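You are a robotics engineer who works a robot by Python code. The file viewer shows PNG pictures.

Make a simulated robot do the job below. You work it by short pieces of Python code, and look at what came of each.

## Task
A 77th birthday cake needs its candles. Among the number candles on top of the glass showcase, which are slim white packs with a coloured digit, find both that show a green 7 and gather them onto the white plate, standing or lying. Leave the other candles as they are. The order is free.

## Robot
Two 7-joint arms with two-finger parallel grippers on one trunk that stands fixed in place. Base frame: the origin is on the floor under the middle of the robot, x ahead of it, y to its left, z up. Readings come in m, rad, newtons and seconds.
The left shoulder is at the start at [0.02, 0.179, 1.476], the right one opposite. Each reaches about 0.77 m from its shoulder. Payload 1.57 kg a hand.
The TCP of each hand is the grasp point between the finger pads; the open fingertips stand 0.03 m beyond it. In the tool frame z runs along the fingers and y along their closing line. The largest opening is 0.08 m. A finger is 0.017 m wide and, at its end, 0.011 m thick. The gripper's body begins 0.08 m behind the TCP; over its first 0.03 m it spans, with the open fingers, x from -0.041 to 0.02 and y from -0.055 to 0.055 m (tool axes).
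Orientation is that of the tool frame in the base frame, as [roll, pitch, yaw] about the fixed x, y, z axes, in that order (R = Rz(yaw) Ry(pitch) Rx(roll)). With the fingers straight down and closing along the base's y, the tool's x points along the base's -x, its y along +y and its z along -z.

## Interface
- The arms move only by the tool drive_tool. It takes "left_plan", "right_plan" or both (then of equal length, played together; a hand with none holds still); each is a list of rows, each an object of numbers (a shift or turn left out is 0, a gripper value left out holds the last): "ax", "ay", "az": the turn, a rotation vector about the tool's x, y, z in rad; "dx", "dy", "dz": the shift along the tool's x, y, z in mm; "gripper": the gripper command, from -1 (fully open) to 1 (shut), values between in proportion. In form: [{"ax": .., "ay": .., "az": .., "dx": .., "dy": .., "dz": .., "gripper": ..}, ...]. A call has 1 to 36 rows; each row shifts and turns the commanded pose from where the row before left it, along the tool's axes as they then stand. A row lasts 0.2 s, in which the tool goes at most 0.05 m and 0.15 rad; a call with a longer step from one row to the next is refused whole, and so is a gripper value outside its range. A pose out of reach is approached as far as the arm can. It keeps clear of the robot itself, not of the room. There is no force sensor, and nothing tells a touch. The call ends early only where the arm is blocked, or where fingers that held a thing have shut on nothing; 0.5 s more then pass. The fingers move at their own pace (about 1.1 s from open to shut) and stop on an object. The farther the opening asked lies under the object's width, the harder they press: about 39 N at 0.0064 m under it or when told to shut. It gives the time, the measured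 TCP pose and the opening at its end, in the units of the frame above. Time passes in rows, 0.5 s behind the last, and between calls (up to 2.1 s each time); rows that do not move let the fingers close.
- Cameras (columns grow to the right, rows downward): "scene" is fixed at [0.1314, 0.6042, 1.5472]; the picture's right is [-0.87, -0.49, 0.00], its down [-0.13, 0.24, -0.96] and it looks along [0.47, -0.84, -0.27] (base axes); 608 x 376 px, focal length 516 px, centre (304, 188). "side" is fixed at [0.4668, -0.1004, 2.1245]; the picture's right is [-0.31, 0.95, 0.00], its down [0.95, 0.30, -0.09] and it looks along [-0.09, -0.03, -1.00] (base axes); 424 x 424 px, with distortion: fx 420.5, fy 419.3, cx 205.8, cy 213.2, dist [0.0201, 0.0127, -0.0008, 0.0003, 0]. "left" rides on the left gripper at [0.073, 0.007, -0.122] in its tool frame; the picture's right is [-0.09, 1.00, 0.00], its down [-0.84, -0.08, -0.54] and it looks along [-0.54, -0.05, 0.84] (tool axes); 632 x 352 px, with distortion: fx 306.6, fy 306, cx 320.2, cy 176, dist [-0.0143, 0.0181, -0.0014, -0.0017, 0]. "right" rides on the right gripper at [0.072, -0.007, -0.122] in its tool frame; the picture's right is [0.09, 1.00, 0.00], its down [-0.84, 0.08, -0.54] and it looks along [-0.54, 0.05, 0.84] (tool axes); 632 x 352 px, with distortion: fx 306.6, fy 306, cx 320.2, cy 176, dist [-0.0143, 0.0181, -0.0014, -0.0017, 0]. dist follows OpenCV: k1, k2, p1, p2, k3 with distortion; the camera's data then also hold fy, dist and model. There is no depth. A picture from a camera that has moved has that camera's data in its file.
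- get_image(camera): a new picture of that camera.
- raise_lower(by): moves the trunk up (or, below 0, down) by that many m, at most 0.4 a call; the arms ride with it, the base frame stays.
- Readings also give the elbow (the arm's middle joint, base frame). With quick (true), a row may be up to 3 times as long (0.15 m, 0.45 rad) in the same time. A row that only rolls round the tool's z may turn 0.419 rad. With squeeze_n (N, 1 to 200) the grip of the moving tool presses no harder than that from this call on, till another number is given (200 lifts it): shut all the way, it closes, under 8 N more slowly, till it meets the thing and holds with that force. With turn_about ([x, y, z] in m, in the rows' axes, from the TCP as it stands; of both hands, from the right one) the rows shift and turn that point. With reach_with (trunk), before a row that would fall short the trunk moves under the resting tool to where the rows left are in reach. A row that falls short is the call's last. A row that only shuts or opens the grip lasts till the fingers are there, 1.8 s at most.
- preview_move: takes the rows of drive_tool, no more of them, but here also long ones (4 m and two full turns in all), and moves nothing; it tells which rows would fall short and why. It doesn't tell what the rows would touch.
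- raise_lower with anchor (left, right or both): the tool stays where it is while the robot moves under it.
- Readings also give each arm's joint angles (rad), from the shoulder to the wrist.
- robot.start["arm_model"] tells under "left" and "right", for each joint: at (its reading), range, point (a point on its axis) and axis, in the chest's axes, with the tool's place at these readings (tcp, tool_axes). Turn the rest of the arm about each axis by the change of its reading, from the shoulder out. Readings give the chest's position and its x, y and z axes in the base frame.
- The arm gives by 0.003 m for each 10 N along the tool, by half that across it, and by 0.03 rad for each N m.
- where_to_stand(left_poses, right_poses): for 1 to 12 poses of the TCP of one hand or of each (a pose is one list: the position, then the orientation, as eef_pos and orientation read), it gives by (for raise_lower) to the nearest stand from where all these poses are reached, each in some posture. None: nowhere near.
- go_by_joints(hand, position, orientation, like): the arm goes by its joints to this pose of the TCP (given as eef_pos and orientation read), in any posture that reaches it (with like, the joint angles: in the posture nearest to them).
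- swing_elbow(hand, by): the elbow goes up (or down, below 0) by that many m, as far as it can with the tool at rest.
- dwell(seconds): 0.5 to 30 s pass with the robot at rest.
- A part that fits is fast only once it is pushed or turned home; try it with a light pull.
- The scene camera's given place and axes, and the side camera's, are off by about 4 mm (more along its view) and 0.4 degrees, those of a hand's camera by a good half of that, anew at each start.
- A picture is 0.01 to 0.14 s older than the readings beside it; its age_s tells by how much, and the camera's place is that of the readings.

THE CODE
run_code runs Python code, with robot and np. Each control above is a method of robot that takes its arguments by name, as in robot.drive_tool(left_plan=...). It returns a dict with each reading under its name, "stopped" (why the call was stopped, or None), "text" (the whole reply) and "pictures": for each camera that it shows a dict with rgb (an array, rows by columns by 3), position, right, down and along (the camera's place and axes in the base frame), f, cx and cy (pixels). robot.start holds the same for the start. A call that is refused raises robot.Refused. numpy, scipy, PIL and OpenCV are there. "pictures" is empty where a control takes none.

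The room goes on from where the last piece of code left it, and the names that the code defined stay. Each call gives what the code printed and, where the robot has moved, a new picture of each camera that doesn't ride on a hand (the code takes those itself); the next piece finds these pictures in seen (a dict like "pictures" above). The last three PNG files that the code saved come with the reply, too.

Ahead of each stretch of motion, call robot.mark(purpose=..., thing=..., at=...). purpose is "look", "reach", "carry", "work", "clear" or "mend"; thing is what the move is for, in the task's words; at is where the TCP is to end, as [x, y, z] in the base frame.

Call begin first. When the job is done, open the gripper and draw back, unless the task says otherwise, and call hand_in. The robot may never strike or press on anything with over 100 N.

Request:
begin()

```text
The code runs in /workdir/runs/start0.
t: 0.0
left_eef_pos: [0.3966, 0.0494, 1.4137]
left_orientation: [-3.14, 0.0, -3.14]
left_gripper_width: 0.0799
left_joint angles: [1.943, 0.466, -1.571, 1.63, -1.227, 1.716, -1.951]
left_elbow: [0.2749, 0.2824, 1.5762]
right_eef_pos: [0.2846, -0.2815, 1.3893]
right_orientation: [3.141, -0.001, -3.14]
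right_gripper_width: 0.08
right_joint angles: [1.878, 1.36, -1.424, 2.176, -1.25, 1.894, -2.265]
right_elbow: [0.1027, -0.4582, 1.5032]
trunk travel left (down, up): [-0.529, 0.041]
chest position: [0.0003, -0.0009, 1.4757]
chest axes: [[1.0, 0.0004, 0.0], [-0.0004, 1.0, 0.0], [0.0, 0.0, 1.0]]
at 0 s; pictures: scene, side
```

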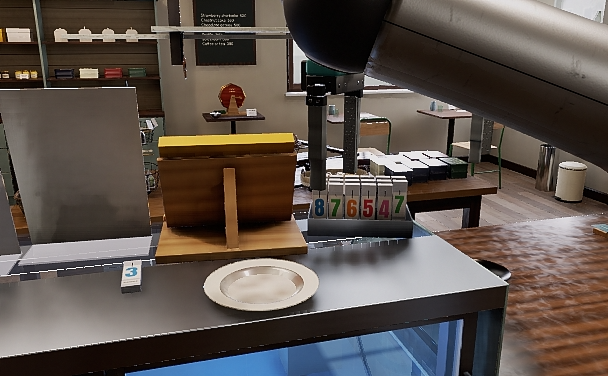

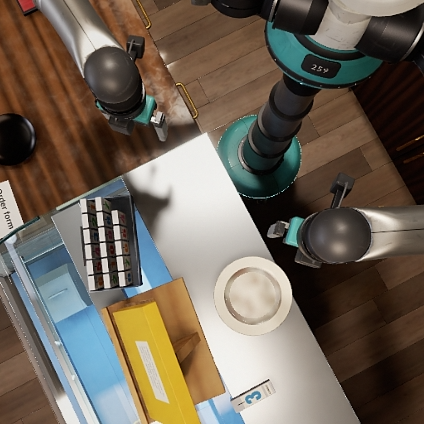

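```python
from PIL import Image
import cv2
print(robot.start.keys())
P={}
for c in ['scene','side','left','right']:
    r=robot.get_image(camera=c)
    P[c]=r['pictures'][c]
    print(c,{k:v for k,v in P[c].items() if k!='rgb'})
def save(name,img,box=None,s=1):
    im=Image.fromarray(img)
    if box: im=im.crop(box)
    im=im.resize((int(im.width*s),int(im.height*s)),Image.BICUBIC)
    im.save(name)
save('a.png',P['scene']['rgb'],(280,150,440,260),7)
save('b.png',P['side']['rgb'],(50,170,180,320),7)
save('c.png',np.vstack([P['left']['rgb'],P['right']['rgb']]),None,1.6)
print(robot.start['arm_model'])
```

```text
dict_keys(['stopped', 'text', 't', 'left_eef_pos', 'left_orientation', 'left_gripper_width', 'left_joint angles', 'left_elbow', 'right_eef_pos', 'right_orientation', 'right_gripper_width', 'right_joint angles', 'right_elbow', 'trunk travel left (down, up)', 'chest position', 'chest axes', 'pictures', 'arm_model'])
scene {'position': array([0.1314, 0.6042, 1.5472]), 'right': array([-0.8712, -0.491 ,  0.    ]), 'down': array([-0.1334,  0.2366, -0.9624]), 'along': array([ 0.4726, -0.8384, -0.2716]), 'f': 516.5, 'cx': 304.0, 'cy': 188.0, 'age_s': 0.084}
side {'position': array([ 0.4668, -0.1004,  2.1245]), 'right': array([-0.306,  0.952,  0.   ]), 'down': array([ 0.9479,  0.3047, -0.093 ]), 'along': array([-0.0885, -0.0284, -0.9957]), 'f': 420.5, 'cx': 205.8, 'cy': 213.2, 'fy': 419.3, 'dist': array([ 0.0201,  0.0127, -0.0008,  0.0003,  0.    ]), 'model': 'radial', 'age_s': 0.052}
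left {'position': array([0.324 , 0.0554, 1.5345]), 'right': array([0.0903, 0.9959, 0.0013]), 'down': array([ 0.8377, -0.0767,  0.5408]), 'along': array([ 0.5387, -0.0477, -0.8412]), 'f': 306.6, 'cx': 320.2, 'cy': 176.0, 'fy': 306.0, 'dist': array([-0.0143,  0.0181, -0.0014, -0.0017,  0.    ]), 'model': 'radial', 'age_s': 0.036}
right {'position': array([ 0.2132, -0.2867,  1.5134]), 'right': array([-0.0921,  0.9957,  0.003 ]), 'down': array([0.837 , 0.0757, 0.542 ]), 'along': array([ 0.5395,  0.0524, -0.8404]), 'f': 306.6, 'cx': 320.2, 'cy': 176.0, 'fy': 306.0, 'dist': array([-0.0143,  0.0181, -0.0014, -0.0017,  0.    ]), 'model': 'radial', 'age_s': 0.039}
{'left': {'at': [1.9429, 0.46635, -1.5708, 1.62961, -1.22679, 1.71566, -1.9511], 'range': [[-1.15192, 2.96706], [-0.40143, 2.56563], [-2.56563, 2.56563], [0.03491, 2.51327], [-2.86234, 2.86234], [-2.00713, 2.00713], [-3.00197, 3.00197]], 'point': [[0.02, 0.1132, 0.0], [0.02, 0.1792, 0.0], [0.0927, 0.2185, 0.0284], [0.2742, 0.2849, 0.0992], [0.3301, 0.2171, 0.121], [0.3976, 0.0493, 0.1473], [0.3976, 0.0493, 0.0923]], 'axis': [[0.0, -1.0, 0.0], [-0.3635, 0.0, 0.9316], [-0.8321, -0.4496, -0.3247], [0.3635, 0.0001, -0.9316], [-0.3692, 0.9181, -0.144], [0.9278, 0.3731, 0.0], [0.0001, -0.0003, 1.0]], 'slides': [False, False, False, False, False, False, False], 'tcp': [0.3976, 0.0494, -0.0627], 'tool_axes': [[-1.0, -0.0021, 0.0001], [-0.0021, 1.0, 0.0003], [-0.0001, 0.0003, -1.0]]}, 'right': {'at': [1.87815, 1.35891, -1.42367, 2.1759, -1.24896, 1.89438, -2.26614], 'range': [[-1.15192, 2.96706], [-0.40143, 2.56563], [-2.56563, 2.56563], [0.03491, 2.51327], [-2.86234, 2.86234], [-2.00713, 2.00713], [-3.00197, 3.00197]], 'point': [[0.02, -0.1132, 0.0], [0.02, -0.1792, 0.0], [0.0375, -0.2646, 0.0056], [0.1032, -0.458, 0.0308], [0.1743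, -0.4149, 0.0667], [0.2853, -0.282, 0.125], [0.2853, -0.2818, 0.07]], 'axis': [[0.0, -1.0, 0.0], [0.3025, 0.0, -0.9531], [0.2004, -0.9776, 0.0636], [-0.4358, -0.0308, 0.8995], [0.6076, 0.7272, 0.3193], [-0.7678, 0.6407, 0.0017], [-0.0004, 0.0022, -1.0]], 'slides': [False, False, False, False, False, False, False], 'tcp': [0.2853, -0.2815, -0.085], 'tool_axes': [[-1.0, 0.0001, 0.0004], [0.0001, 1.0, 0.0022], [-0.0004, 0.0022, -1.0]]}}
at 0 s; pictures: a.png, b.png, c.png
```

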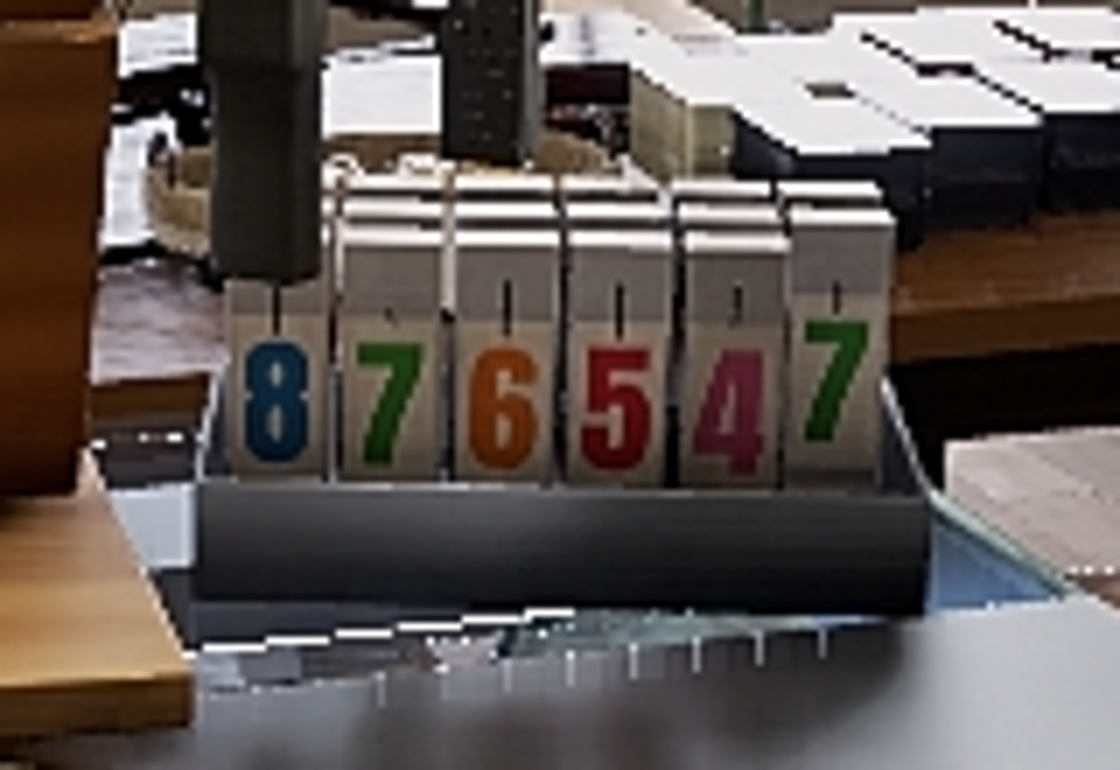

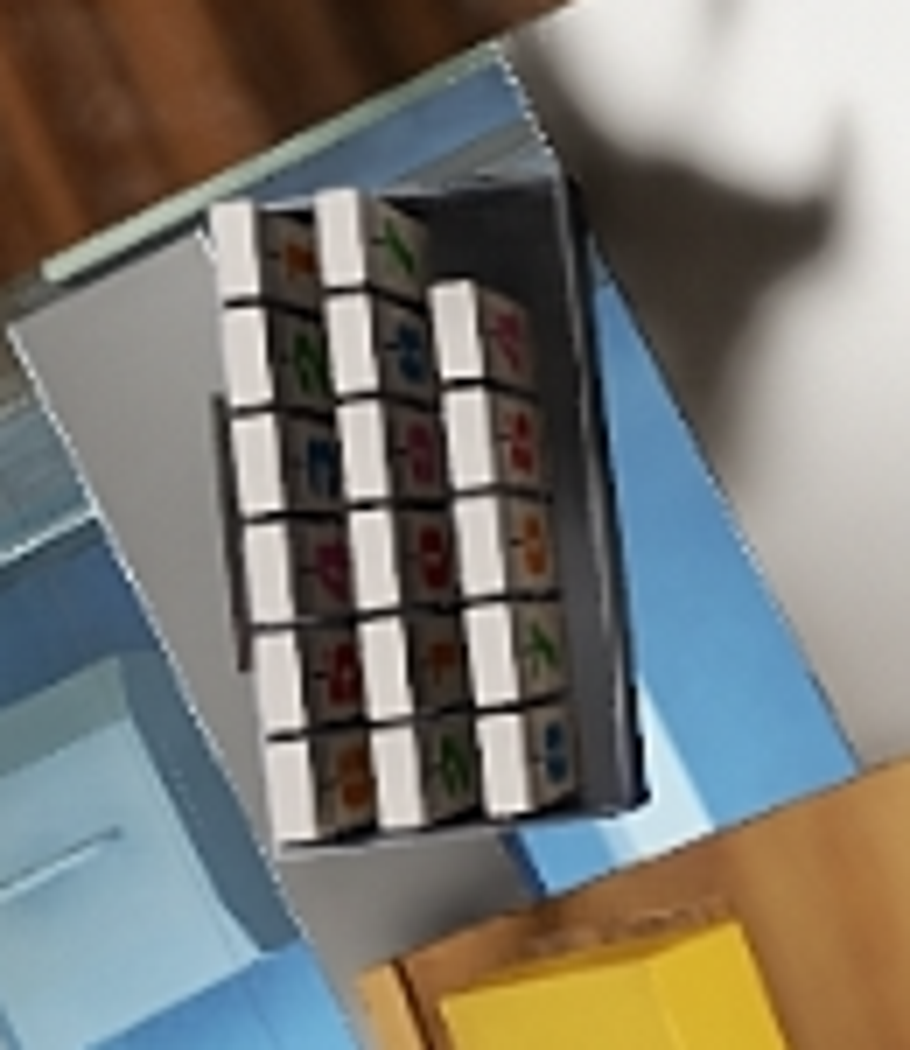

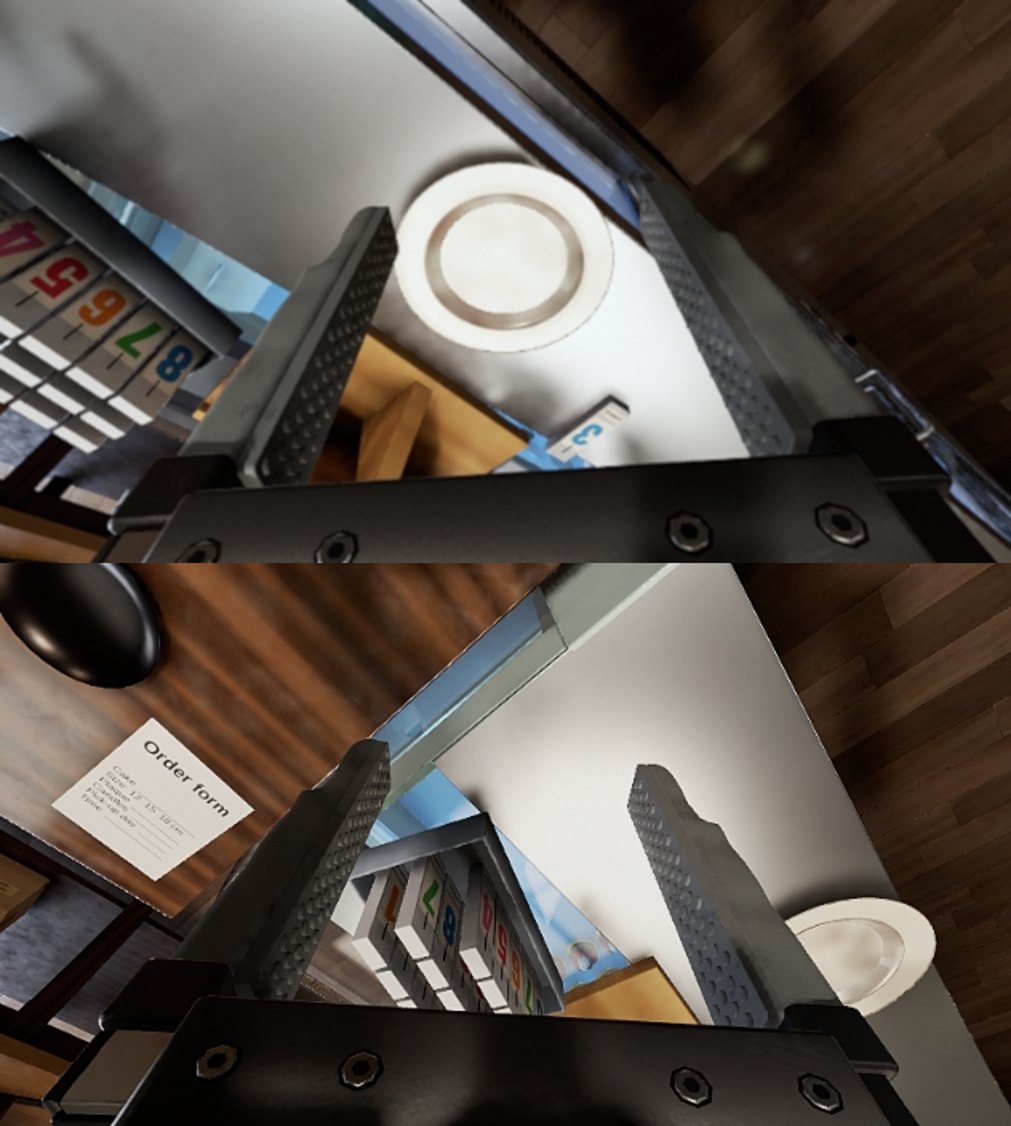

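```python
from PIL import ImageDraw
def grid(name,img,box,s,step=10,pts=None,gain=1.0,lines=None):
    img=np.clip(255*(img/255.)**(1/gain),0,255).astype(np.uint8)
    im=Image.fromarray(img).crop(box); im=im.resize((im.width*s,im.height*s),Image.BICUBIC)
    d=ImageDraw.Draw(im)
    for x in range((box[0]+step-1)//step*step,box[2],step):
        X=(x-box[0]+.5)*s; d.line([X,0,X,8],fill=(255,255,0)); d.text((X+2,8),str(x),fill=(255,255,0))
        for y in range((box[1]+step-1)//step*step,box[3],step):
            Y=(y-box[1]+.5)*s; d.ellipse([X-1,Y-1,X+1,Y+1],fill=(0,255,255))
    for y in range((box[1]+step-1)//step*step,box[3],step):
        Y=(y-box[1]+.5)*s; d.line([0,Y,8,Y],fill=(255,255,0)); d.text((10,Y-5),str(y),fill=(255,255,0))
    if pts is not None:
        for p in pts:
            X=(p[0]-box[0]+.5)*s;Y=(p[1]-box[1]+.5)*s; d.ellipse([X-3,Y-3,X+3,Y+3],outline=(255,0,0))
    if lines is not None:
        for p,q in lines:
            d.line([(p[0]-box[0]+.5)*s,(p[1]-box[1]+.5)*s,(q[0]-box[0]+.5)*s,(q[1]-box[1]+.5)*s],fill=(255,0,0))
    im.save(name)
def K(c): return np.array([[c['f'],0,c['cx']],[0,c.get('fy',c['f']),c['cy']],[0,0,1.]])
def Rc(c):
    M=np.array([c['right'],c['down'],c['along']]); U,_,V=np.linalg.svd(M); return U@V
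def ray(c,uv):
    p=cv2.undistortPoints(np.array([[uv]],float),K(c),np.array(c.get('dist',np.zeros(5)),float))[0,0]
    d=Rc(c).T@np.array([p[0],p[1],1]); return d/np.linalg.norm(d)
def proj(c,X):
    X=np.atleast_2d(X).astype(float); Y=(X-c['position'])@Rc(c).T
    return cv2.projectPoints(Y,np.zeros(3),np.zeros(3),K(c),np.array(c.get('dist',np.zeros(5)),float))[0][:,0]
def tri(obs):
    A=np.zeros((3,3));b=np.zeros(3)
    for c,uv in obs:
        d=ray(c,uv);M=np.eye(3)-np.outer(d,d);A+=M;b+=M@c['position']
    X=np.linalg.solve(A,b)
    return X,[np.round(proj(c,X)[0]-uv,1) for c,uv in obs]
def onz(c,uv,z):
    d=ray(c,uv);return c['position']+d*(z-c['position'][2])/d[2]
np.set_printoptions(precision=4,suppress=True)
grid('a.png',P['right']['rgb'],(200,140,370,295),7,gain=1.4)
grid('b.png',P['left']['rgb'],(0,70,170,300),5,gain=1.4)
grid('c.png',P['side']['rgb'],(70,185,150,300),10,gain=1.4)
```

```text
at 0 s; pictures: a.png, b.png, c.png
```

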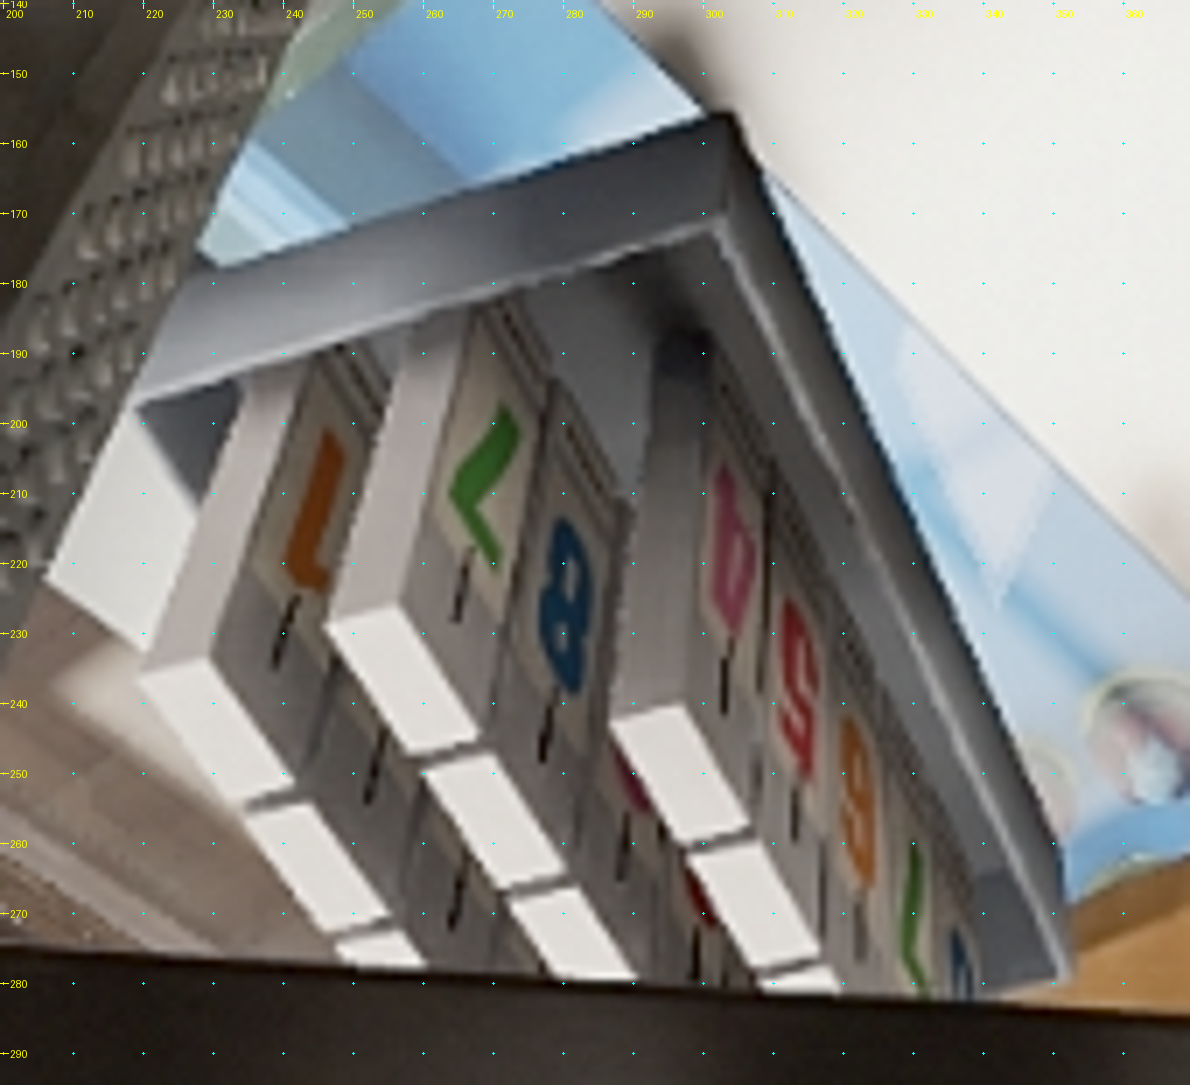

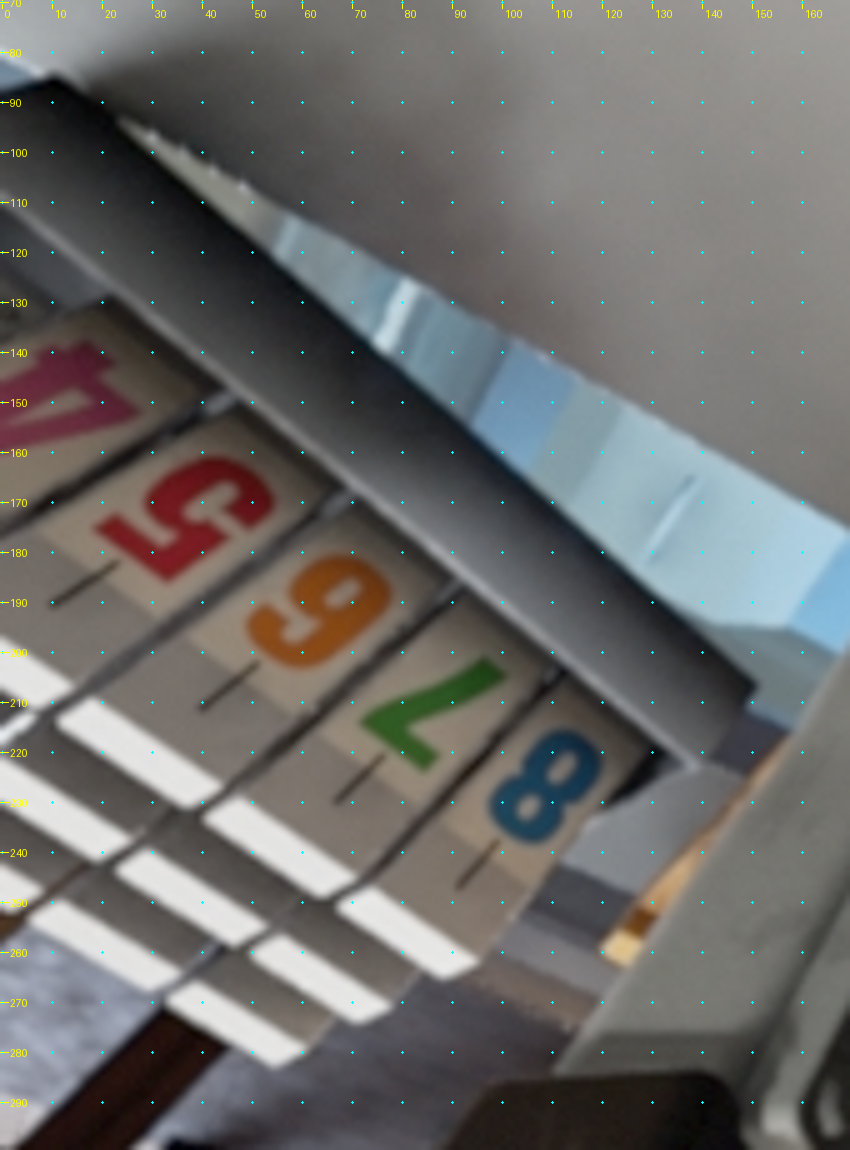

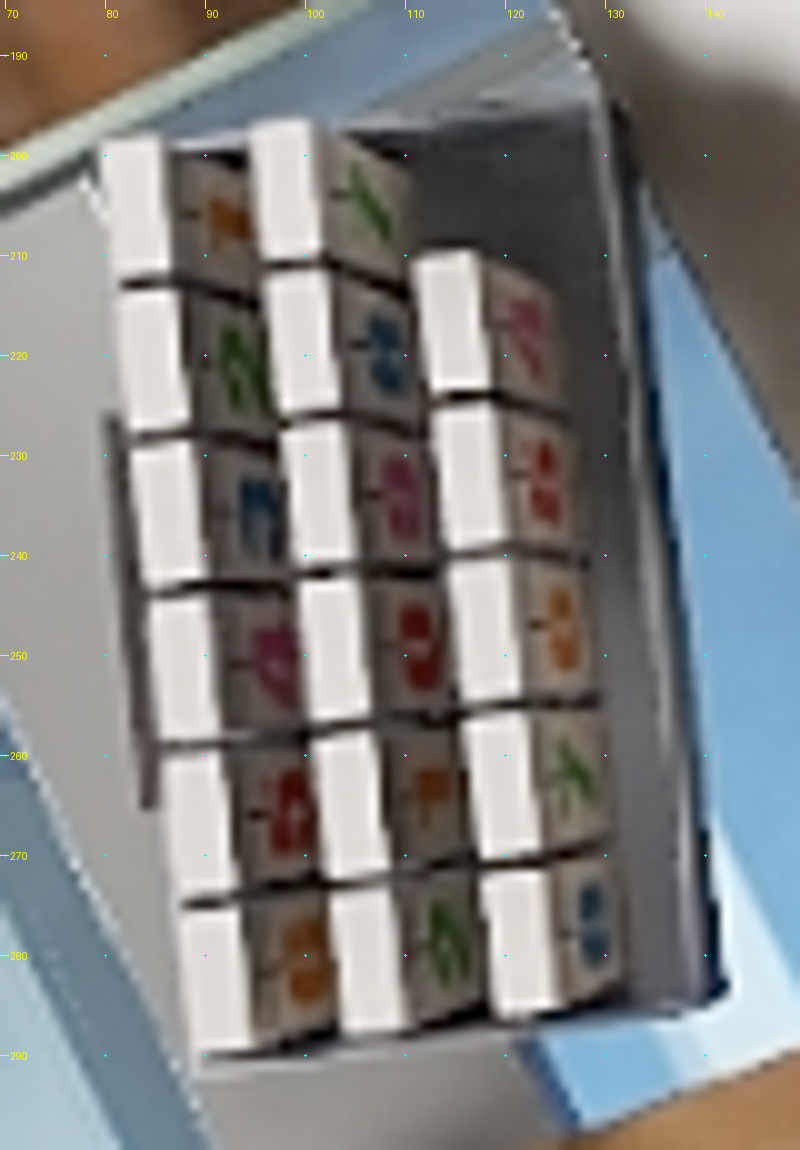

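```python
S,T,L,R_=P['scene'],P['side'],P['left'],P['right']
obs={
'B bn':[(R_,(246.3,228.7)),(T,(94.2,196.7))],
'B fn':[(R_,(256.3,226)),(T,(100.7,196.3)),(S,(407.1,181.2))],
'B ff':[(R_,(267.7,244.8)),(T,(102,210.5)),(S,(392.6,181.2))],
'B bf':[(R_,(257.8,247.6)),(T,(95.6,211))],
'1 bn':[(R_,(219.3,236.2)),(T,(79.5,198.5))],
'1 fn':[(R_,(229.3,233.3)),(T,(85.8,198.2))],
'1 ff':[(R_,(241.8,251.7)),(T,(87.2,212.3))],
'4 bn':[(R_,(286.7,242.3)),(T,(110.7,210))],
'4 fn':[(R_,(296.5,240)),(T,(117.2,209.4)),(S,(392.4,185.2))],
'4 ff':[(R_,(306.5,258)),(T,(118.8,223.7)),(S,(377.5,185.2))],
'4 bf':[(R_,(296.8,260.3)),(T,(112.3,224.2))],
'A bn':[(L,(40,232.5)),(T,(116,256))],
'A fn':[(L,(47.5,228.3)),(T,(122.3,255.4)),(S,(342.8,184.8))],
'A ff':[(L,(70.5,245.7)),(T,(123.8,269.6)),(S,(328.1,184.5))],
'A bf':[(L,(63.5,249.5)),(T,(117.3,270.2))],
'A2 fn':[(L,(29.5,239.3)),(T,(107.3,257.3))],
'A2 ff':[(L,(52.7,255.3)),(T,(108.6,271.4))],
'rack bot n':[(R_,(303.8,155.7)),(L,(11,84.7)),(S,(411.5,237.3))],
'rack bot f':[(R_,(351,260)),(L,(151,206.7)),(S,(307,235.3))],
'rack top f':[(R_,(352,279)),(L,(139,223)),(S,(307.5,218))],
'rack top n':[(R_,(302.5,171)),(S,(412.5,220))],
}
X={}
for k,o in obs.items():
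    X[k],e=tri(o);print(k,X[k],e)
grid('a.png',S['rgb'],(190,240,330,325),8)
grid('b.png',L['rgb'],(230,85,400,235),6)
grid('c.png',T['rgb'],(200,245,305,345),9)
```

```text
B bn [ 0.4289 -0.3437  1.2863] [array([-4. ,  0.7]), array([1.9, 0.5])]
B fn [ 0.4263 -0.332   1.2878] [array([-2.5,  3.3]), array([1.2, 1.4]), array([2.2, 1. ])]
B ff [ 0.4522 -0.3207  1.287 ] [array([-2.1,  3.1]), array([1.1, 1.1]), array([1.9, 1. ])]
B bf [ 0.4553 -0.3324  1.2854] [array([-3.2,  0.6]), array([1.7, 0.4])]
1 bn [ 0.4417 -0.371   1.286 ] [array([-3.6,  0.5]), array([1.7, 0.6])]
1 fn [ 0.4371 -0.3601  1.2854] [array([-2.9,  0.4]), array([1.4, 0.4])]
1 ff [ 0.4631 -0.3485  1.2849] [array([-2.3,  0.4]), array([1.2, 0.3])]
4 bn [ 0.4437 -0.3032  1.287 ] [array([-3.9,  0.9]), array([2.1, 0.3])]
4 fn [ 0.4413 -0.2917  1.2879] [array([-2.4,  2.8]), array([1.3, 1.5]), array([2.2, 0.8])]
4 ff [ 0.4671 -0.2796  1.2874] [array([-2.3,  2.5]), array([1.3, 1.2]), array([1.9, 0.8])]
4 bf [ 0.4697 -0.2912  1.2869] [array([-3.5,  0.9]), array([1.9, 0.2])]
A bn [ 0.5281 -0.2675  1.2868] [array([-0.1, -0. ]), array([0., 0.])]
A fn [ 0.5255 -0.2551  1.2871] [array([2.1, 1.8]), array([0. , 1.3]), array([2.7, 0.3])]
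A ff [ 0.5512 -0.2433  1.2876] [array([2.2, 0.9]), array([-0.1,  1.3]), array([ 2.5, -0. ])]
A bf [ 0.5539 -0.2555  1.288 ] [array([-0.4, -0.2]), array([0.1, 0.2])]
A2 fn [ 0.5357 -0.2827  1.2879] [array([-0., -0.]), array([0., 0.])]
A2 ff [ 0.561  -0.271   1.2889] [array([-0.1, -0. ]), array([0., 0.])]
rack bot n [ 0.3958 -0.2888  1.1934] [array([-0.2,  3. ]), array([3.9, 2.4]), array([3.4, 0.7])]
rack bot f [ 0.5757 -0.2058  1.1902] [array([-0.8,  2.9]), array([2.6, 0.3]), array([2.6, 1.3])]
rack top f [ 0.5762 -0.2068  1.2247] [array([-0.6,  2.6]), array([2.2, 0.5]), array([2.2, 1.3])]
rack top n [ 0.3984 -0.2885  1.2259] [array([-0. ,  4.1]), array([2. , 1.5])]
at 0 s; pictures: a.png, b.png, c.png
```

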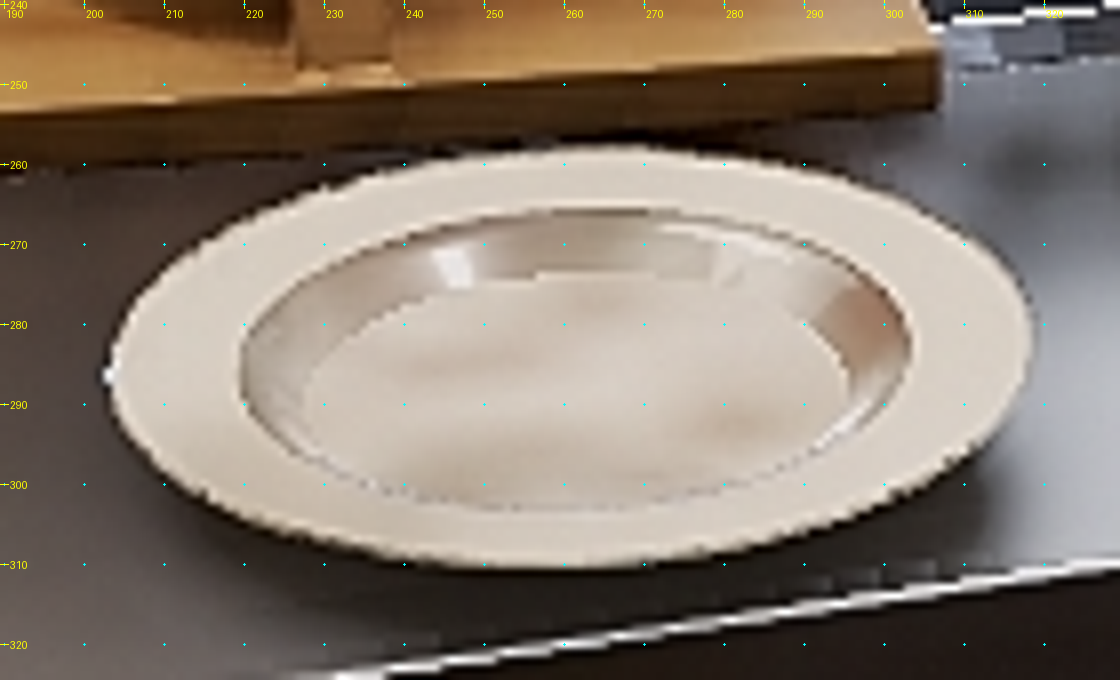

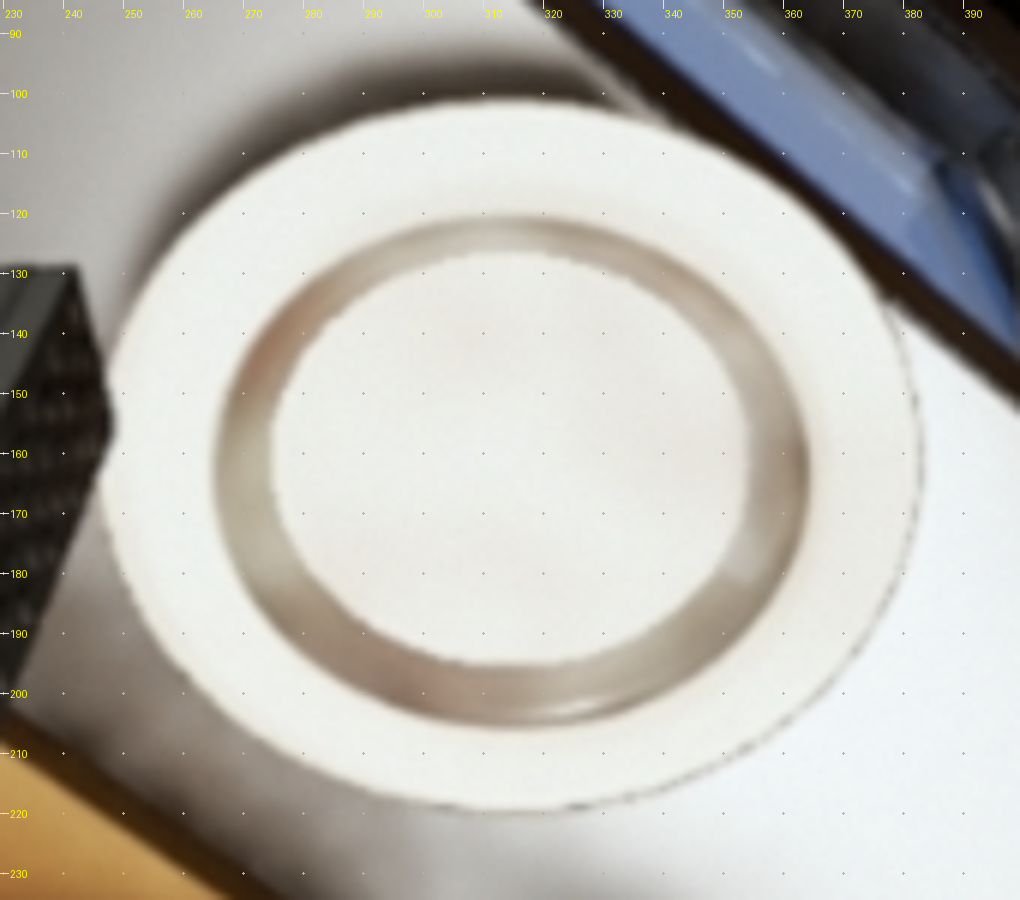

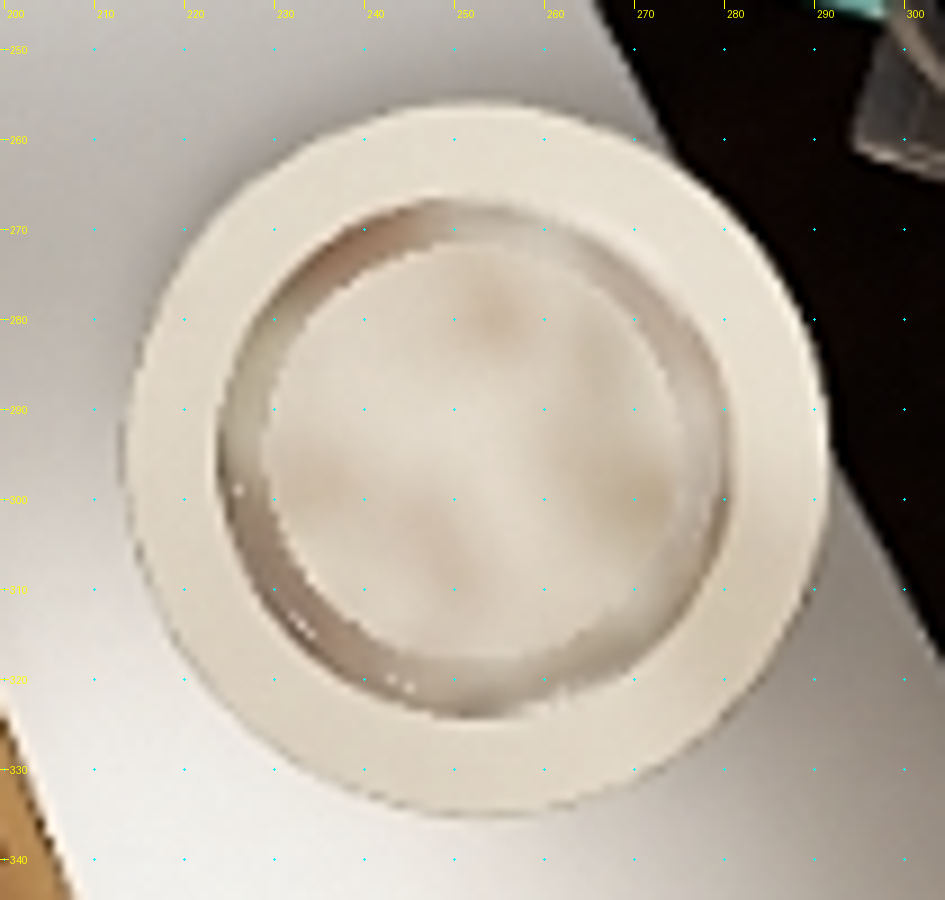

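```python
grid('a.png',R_['rgb'],(110,95,270,290),6,gain=1.5)
grid('b.png',R_['rgb'],(375,110,535,300),6,gain=1.5)
grid('c.png',S['rgb'],(290,50,510,200),5,gain=1.8)
from scipy.optimize import least_squares
def circfit(obs,x0):
    def f(p):
        return [np.linalg.norm(onz(c,uv,p[2])[:2]-p[:2])-p[3] for c,uvs in obs for uv in uvs]
    r=least_squares(f,x0);return r.x,np.abs(r.fun).max()
print('rim',circfit([(S,[(203,286),(318.5,281),(262,257.6),(258,310.7)]),(L,[(315,101),(383,161),(315,220),(246.3,163)]),(T,[(252,255.7),(291.7,295),(252,335.3),(213,295)])],[.52,.03,1.2,.085]))
print('inner',circfit([(S,[(219.3,286),(303.5,282),(262,265.5),(260,303.3)]),(L,[(314,120.3),(364.5,163),(315,206),(265,163)]),(T,[(252,266.5),(281,295),(252,324.3),(223.5,295)])],[.52,.03,1.2,.06]))
print('floor',circfit([(S,[(227.3,290),(295.7,287),(262,273.3)]),(L,[(314,126.3),(354.3,160),(315,195.3),(274.7,160)]),(T,[(252,271.3),(275.5,295),(252,318),(229,295)])],[.52,.03,1.2,.05]))
```

```text
rim (array([0.524 , 0.0277, 1.2078, 0.0852]), np.float64(0.005145119257594866))
inner (array([0.5242, 0.0275, 1.2049, 0.0621]), np.float64(0.00429728025976929))
floor (array([0.5238, 0.0279, 1.1963, 0.051 ]), np.float64(0.004169747950272293))
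at 0 s; pictures: a.png, b.png, c.png
```

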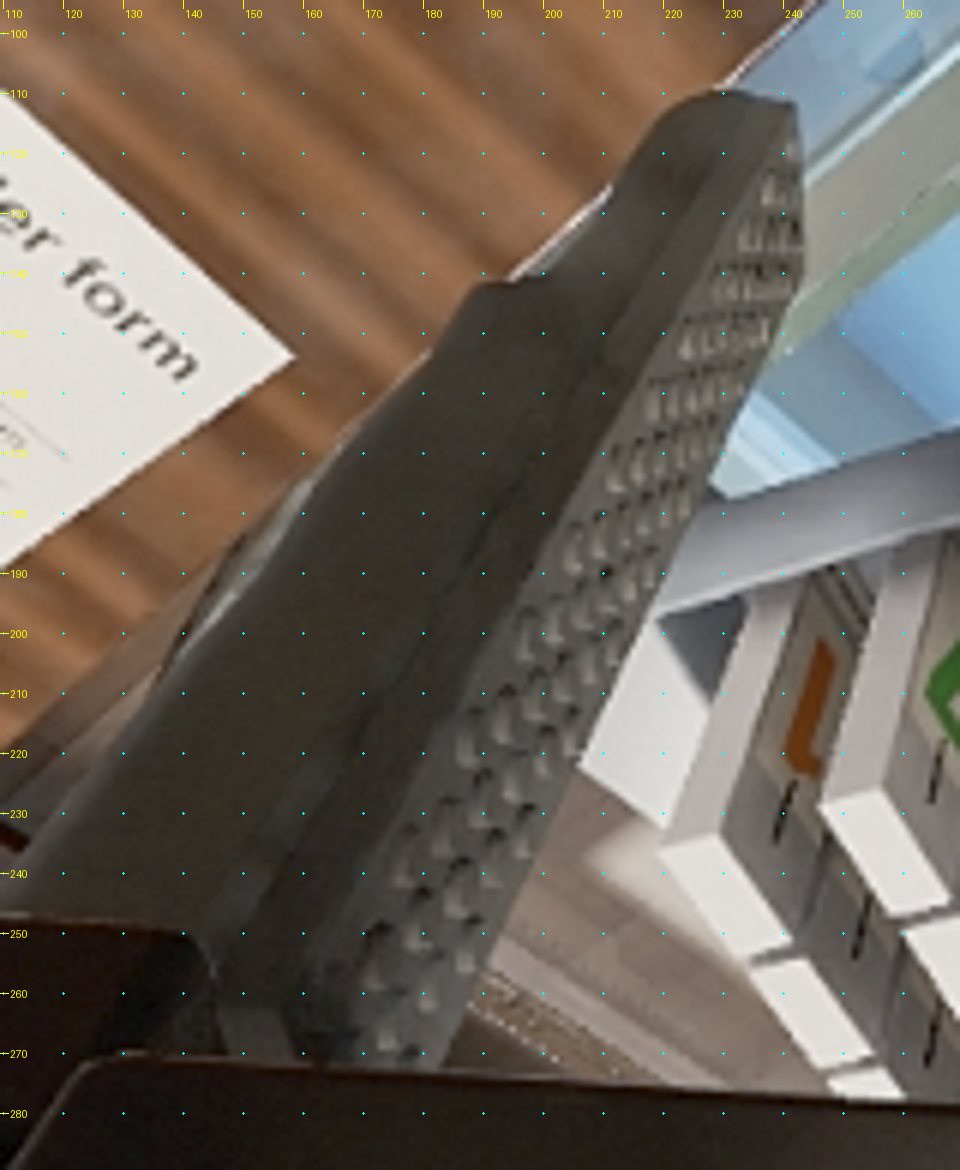

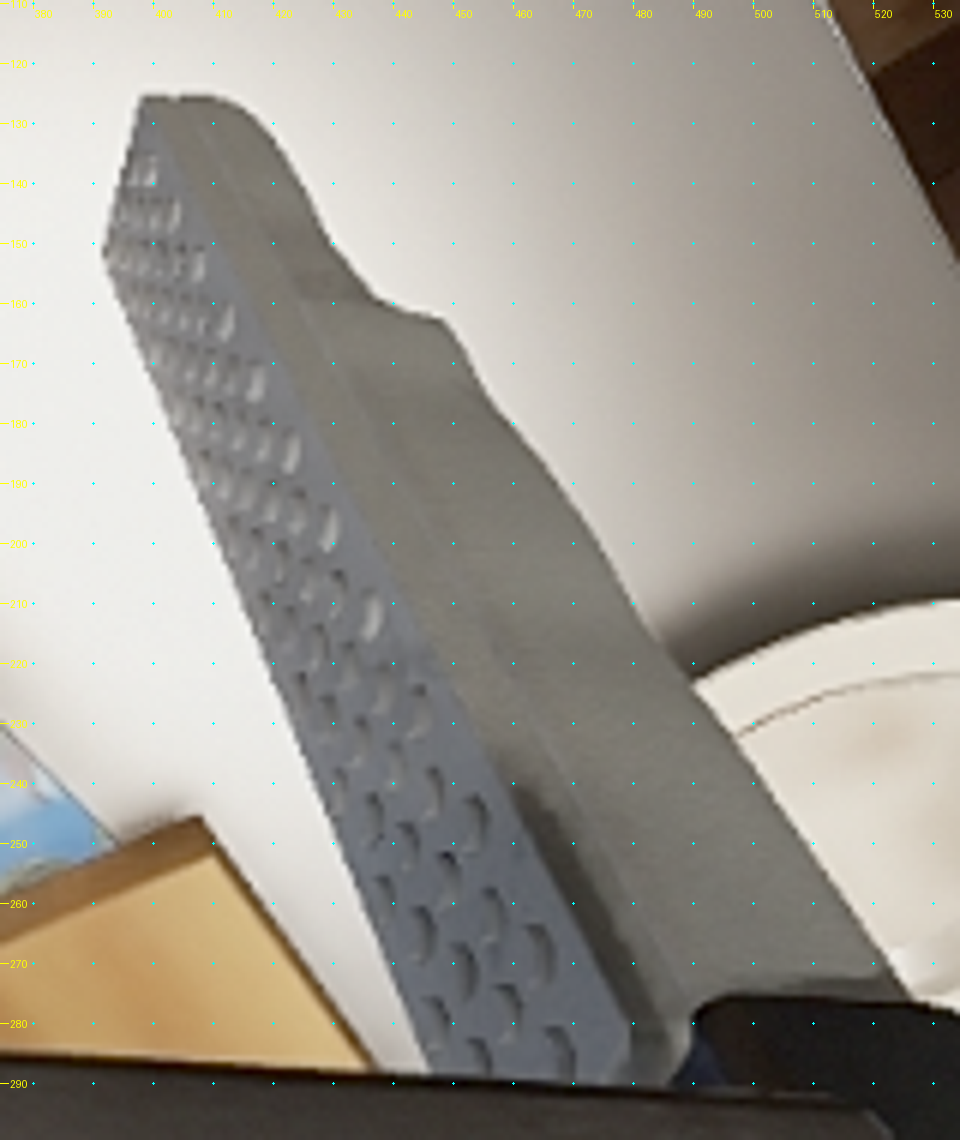

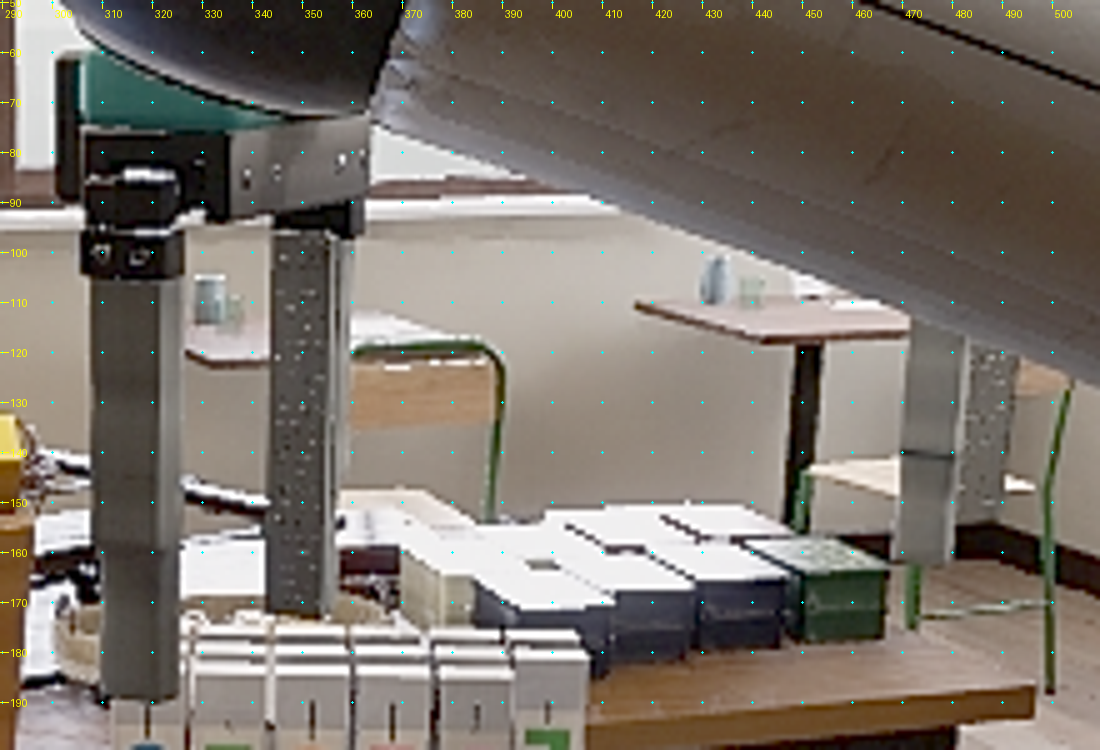

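```python
from scipy.spatial.transform import Rotation as Rot
st=robot.start
def pose(r,h): return np.array(r[h+'_eef_pos']),Rot.from_euler('xyz',r[h+'_orientation']).as_matrix()
def totool(c,p,Rm):
    d=dict(c);d['position']=Rm.T@(c['position']-p)
    for k in['right','down','along']: d[k]=Rm.T@c[k]
    return d
pR,RR=pose(st,'right');pL,RL=pose(st,'left')
ct=totool(R_,pR,RR);print({k:v for k,v in ct.items() if k!='rgb'})
def onx(c,uv,x):
    d=ray(c,uv);return c['position']+d*(x-c['position'][0])/d[0]
for uv in [(398,125.3),(410,125.3),(420,132),(429,149),(437,159),(448,162.5),(455,175),(470,195),(490,224),(526,275),(241.8,111.7),(229,109.3),(219,114),(200,137),(189,141.5),(150,194)]:
    print(uv,onx(ct,uv,.0085))
print(proj(ct,[[.0085,.04,.03],[-.0085,.04,.03],[.0085,-.04,.03],[-.0085,-.04,.03]]))
u=(X['A ff']+X['A fn']-X['4 fn']-X['4 ff']);print(np.degrees(np.arctan2(u[1],u[0])))
u=(X['rack bot f']-X['rack bot n']);print(np.degrees(np.arctan2(u[1],u[0])))
u=onz(T,(125.5,285.5),1.287)-onz(T,(117.2,209.4),1.287);print(np.degrees(np.arctan2(u[1],u[0])),np.linalg.norm(u))
R0=np.diag([-1.,1,-1])
def ori(yaw,tilt=0): return Rot.from_euler('z',yaw,degrees=True).as_matrix()@Rot.from_euler('y',-tilt,degrees=True).as_matrix()@R0
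def eul(Rm): return list(Rot.from_matrix(Rm).as_euler('xyz'))
def row(p0,Ra,p1,Rb,g=None):
    d=Ra.T@(np.array(p1)-p0)*1000; a=Rot.from_matrix(Ra.T@Rb).as_rotvec()
    r=dict(dx=d[0],dy=d[1],dz=d[2],ax=a[0],ay=a[1],az=a[2])
    r={k:float(v) for k,v in r.items()}
    if g is not None:r['gripper']=float(g)
    return r
def rows(p,Rm,way):
    out=[]
    for w in way:
        out.append(row(p,Rm,*w));p,Rm=np.array(w[0]),w[1]
    return out
for tilt in [0,8,15]:
  for nm,g,pl in [('B',[.4407,-.332],[.524,.05]),('A',[.5397,-.2554],[.524,.01])]:
    O=ori(24.3,tilt)
    way=[(g+[1.34],O),(g+[1.295],O),(g+[1.41],O),(pl+[1.36],O),(pl+[1.295],O),(pl+[1.38],O)]
    print(tilt,nm,robot.preview_move(right_plan=rows(pR,RR,way))['text'])
```

```text
{'position': array([ 0.0715, -0.005 , -0.124 ]), 'right': array([ 0.0905,  0.9958, -0.0023]), 'down': array([-0.8366,  0.0747, -0.5428]), 'along': array([-0.5404,  0.051 ,  0.8399]), 'f': 306.6, 'cx': 320.2, 'cy': 176.0, 'fy': 306.0, 'dist': array([-0.0143,  0.0181, -0.0014, -0.0017,  0.    ]), 'model': 'radial', 'age_s': 0.039}
(398, 125.3) [0.0085 0.0436 0.0307]
(410, 125.3) [0.0085 0.0506 0.0321]
(420, 132) [0.0085 0.054  0.024 ]
(429, 149) [0.0085 0.0529 0.0047]
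(437, 159) [ 0.0085  0.0537 -0.0048]
(448, 162.5) [ 0.0085  0.0579 -0.0073]
(455, 175) [ 0.0085  0.0571 -0.0176]
(470, 195) [ 0.0085  0.0576 -0.0315]
(490, 224) [ 0.0085  0.0576 -0.0478]
(526, 275) [ 0.0085  0.0577 -0.0686]
(241.8, 111.7) [ 0.0085 -0.0406  0.0311]
(229, 109.3) [ 0.0085 -0.0478  0.0329]
(219, 114) [ 0.0085 -0.051   0.0254]
(200, 137) [ 0.0085 -0.0518 -0.0019]
(189, 141.5) [ 0.0085 -0.0548 -0.0068]
(150, 194) [ 0.0085 -0.054  -0.0444]
[[391.7775 125.2327]
 [385.3523 152.7509]
 [242.5465 112.5432]
 [243.9696 141.4415]]
23.44708277018429
24.783607692268035
25.109928232087444 0.15212001688722662
0 B right hand would fall short: row 1, 2, 3, 4, 5, 6 (row 1: joint 7 at its end (1 is at the shoulder); short by 0.022 m and 0.07 rad; no clear posture reaches the last pose from here; it does with the tool turned by [0.105, -0.244, 0.0] rad about the base axes; with reach_with the robot looks for a place from which the rows are in reach)
0 A right hand would fall short: row 1, 2, 3, 4 (row 1: joint 7 at its end (1 is at the shoulder); short by 0.042 m and 0.07 rad; another posture of the arm reaches the last pose; with reach_with the robot looks for a place from which the rows are in reach)
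8 B right hand would fall short: row 1, 2, 3 (row 1: joint 7 at its end (1 is at the shoulder); short by 0.019 m and 0.052 rad; another posture of the arm reaches the last pose; with reach_with the robot looks for a place from which the rows are in reach)
8 A right hand would fall short: row 1, 2, 3, 4 (row 1: joint 7 at its end (1 is at the shoulder); short by 0.03 m and 0.052 rad; another posture of the arm reaches the last pose; with reach_with the robot looks for a place from which the rows are in reach)
15 B right hand would fall short: row 1, 2, 3, 5 (row 1: joint 7 at its end (1 is at the shoulder); short by 0.019 m and 0.052 rad; another posture of the arm reaches the last pose; with reach_with the robot looks for a place from which the rows are in reach)
15 A right hand would fall short: row 1, 2, 3 (row 1: joint 7 at its end (1 is at the shoulder); short by 0.021 m and 0.035 rad; another posture of the arm reaches the last pose; with reach_with the robot looks for a place from which the rows are in reach)
at 0 s; pictures: scene, side
```

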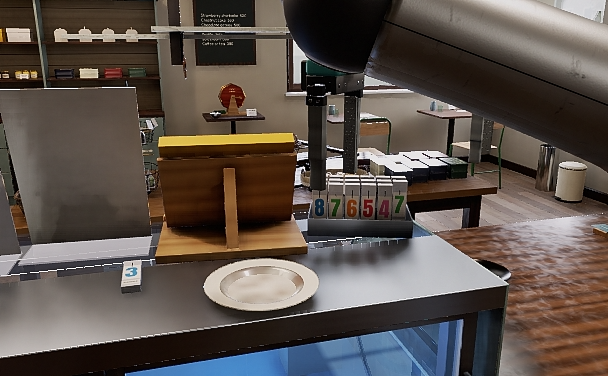

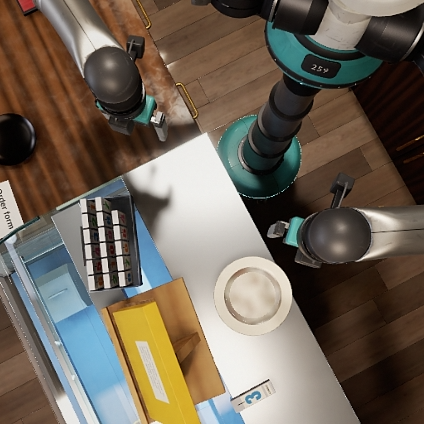

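```python
grid('a.png',T['rgb'],(80,260,240,424),6,gain=1.2)
grid('b.png',S['rgb'],(140,120,320,275),6,gain=1.4)
grid('c.png',T['rgb'],(255,160,385,285),8,gain=1.8)
for tilt in [0,8,15,20]:
  for nm,g,pl in [('B',[.4407,-.332],[.524,.05]),('A',[.5397,-.2554],[.524,.01])]:
    O=ori(24.5-180,-tilt)
    way=[([.36,-.3,1.38],ori(-78,0)),(g+[1.34],O),(g+[1.295],O),(g+[1.41],O),([.47,-.15,1.41],O),(pl+[1.34],O),(pl+[1.295],O),(pl+[1.38],O)]
    print(tilt,nm,O[:,2],robot.preview_move(right_plan=rows(pR,RR,way))['text'])
```

```text
0 B [ 0.  0. -1.] right hand would fall short: row 6, 7, 8 (row 6: the arm would meet the other arm; short by 0.006 m and 0.0 rad; no clear posture reaches the last pose from here; it does with the tool turned by [0.105, -0.244, 0.0] rad about the base axes; with reach_with the robot looks for a place from which the rows are in reach)
0 A [ 0.  0. -1.] every row is in reach
8 B [ 0.1266  0.0577 -0.9903] every row is in reach
8 A [ 0.1266  0.0577 -0.9903] every row is in reach
15 B [ 0.2355  0.1073 -0.9659] right hand would fall short: row 7, 8 (row 7: the arm would meet the other arm; short by 0.044 m and 0.0 rad; another posture of the arm reaches the last pose; with reach_with the robot looks for a place from which the rows are in reach)
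15 A [ 0.2355  0.1073 -0.9659] every row is in reach
20 B [ 0.3112  0.1418 -0.9397] right hand would fall short: row 6, 7, 8 (row 6: the arm would meet the other arm; short by 0.026 m and 0.0 rad; the last pose is in reach with the trunk moved by -0.1 m; with reach_with the robot looks for a place from which the rows are in reach)
20 A [ 0.3112  0.1418 -0.9397] every row is in reach
at 0 s; pictures: scene, side, a.png, b.png, c.png
```

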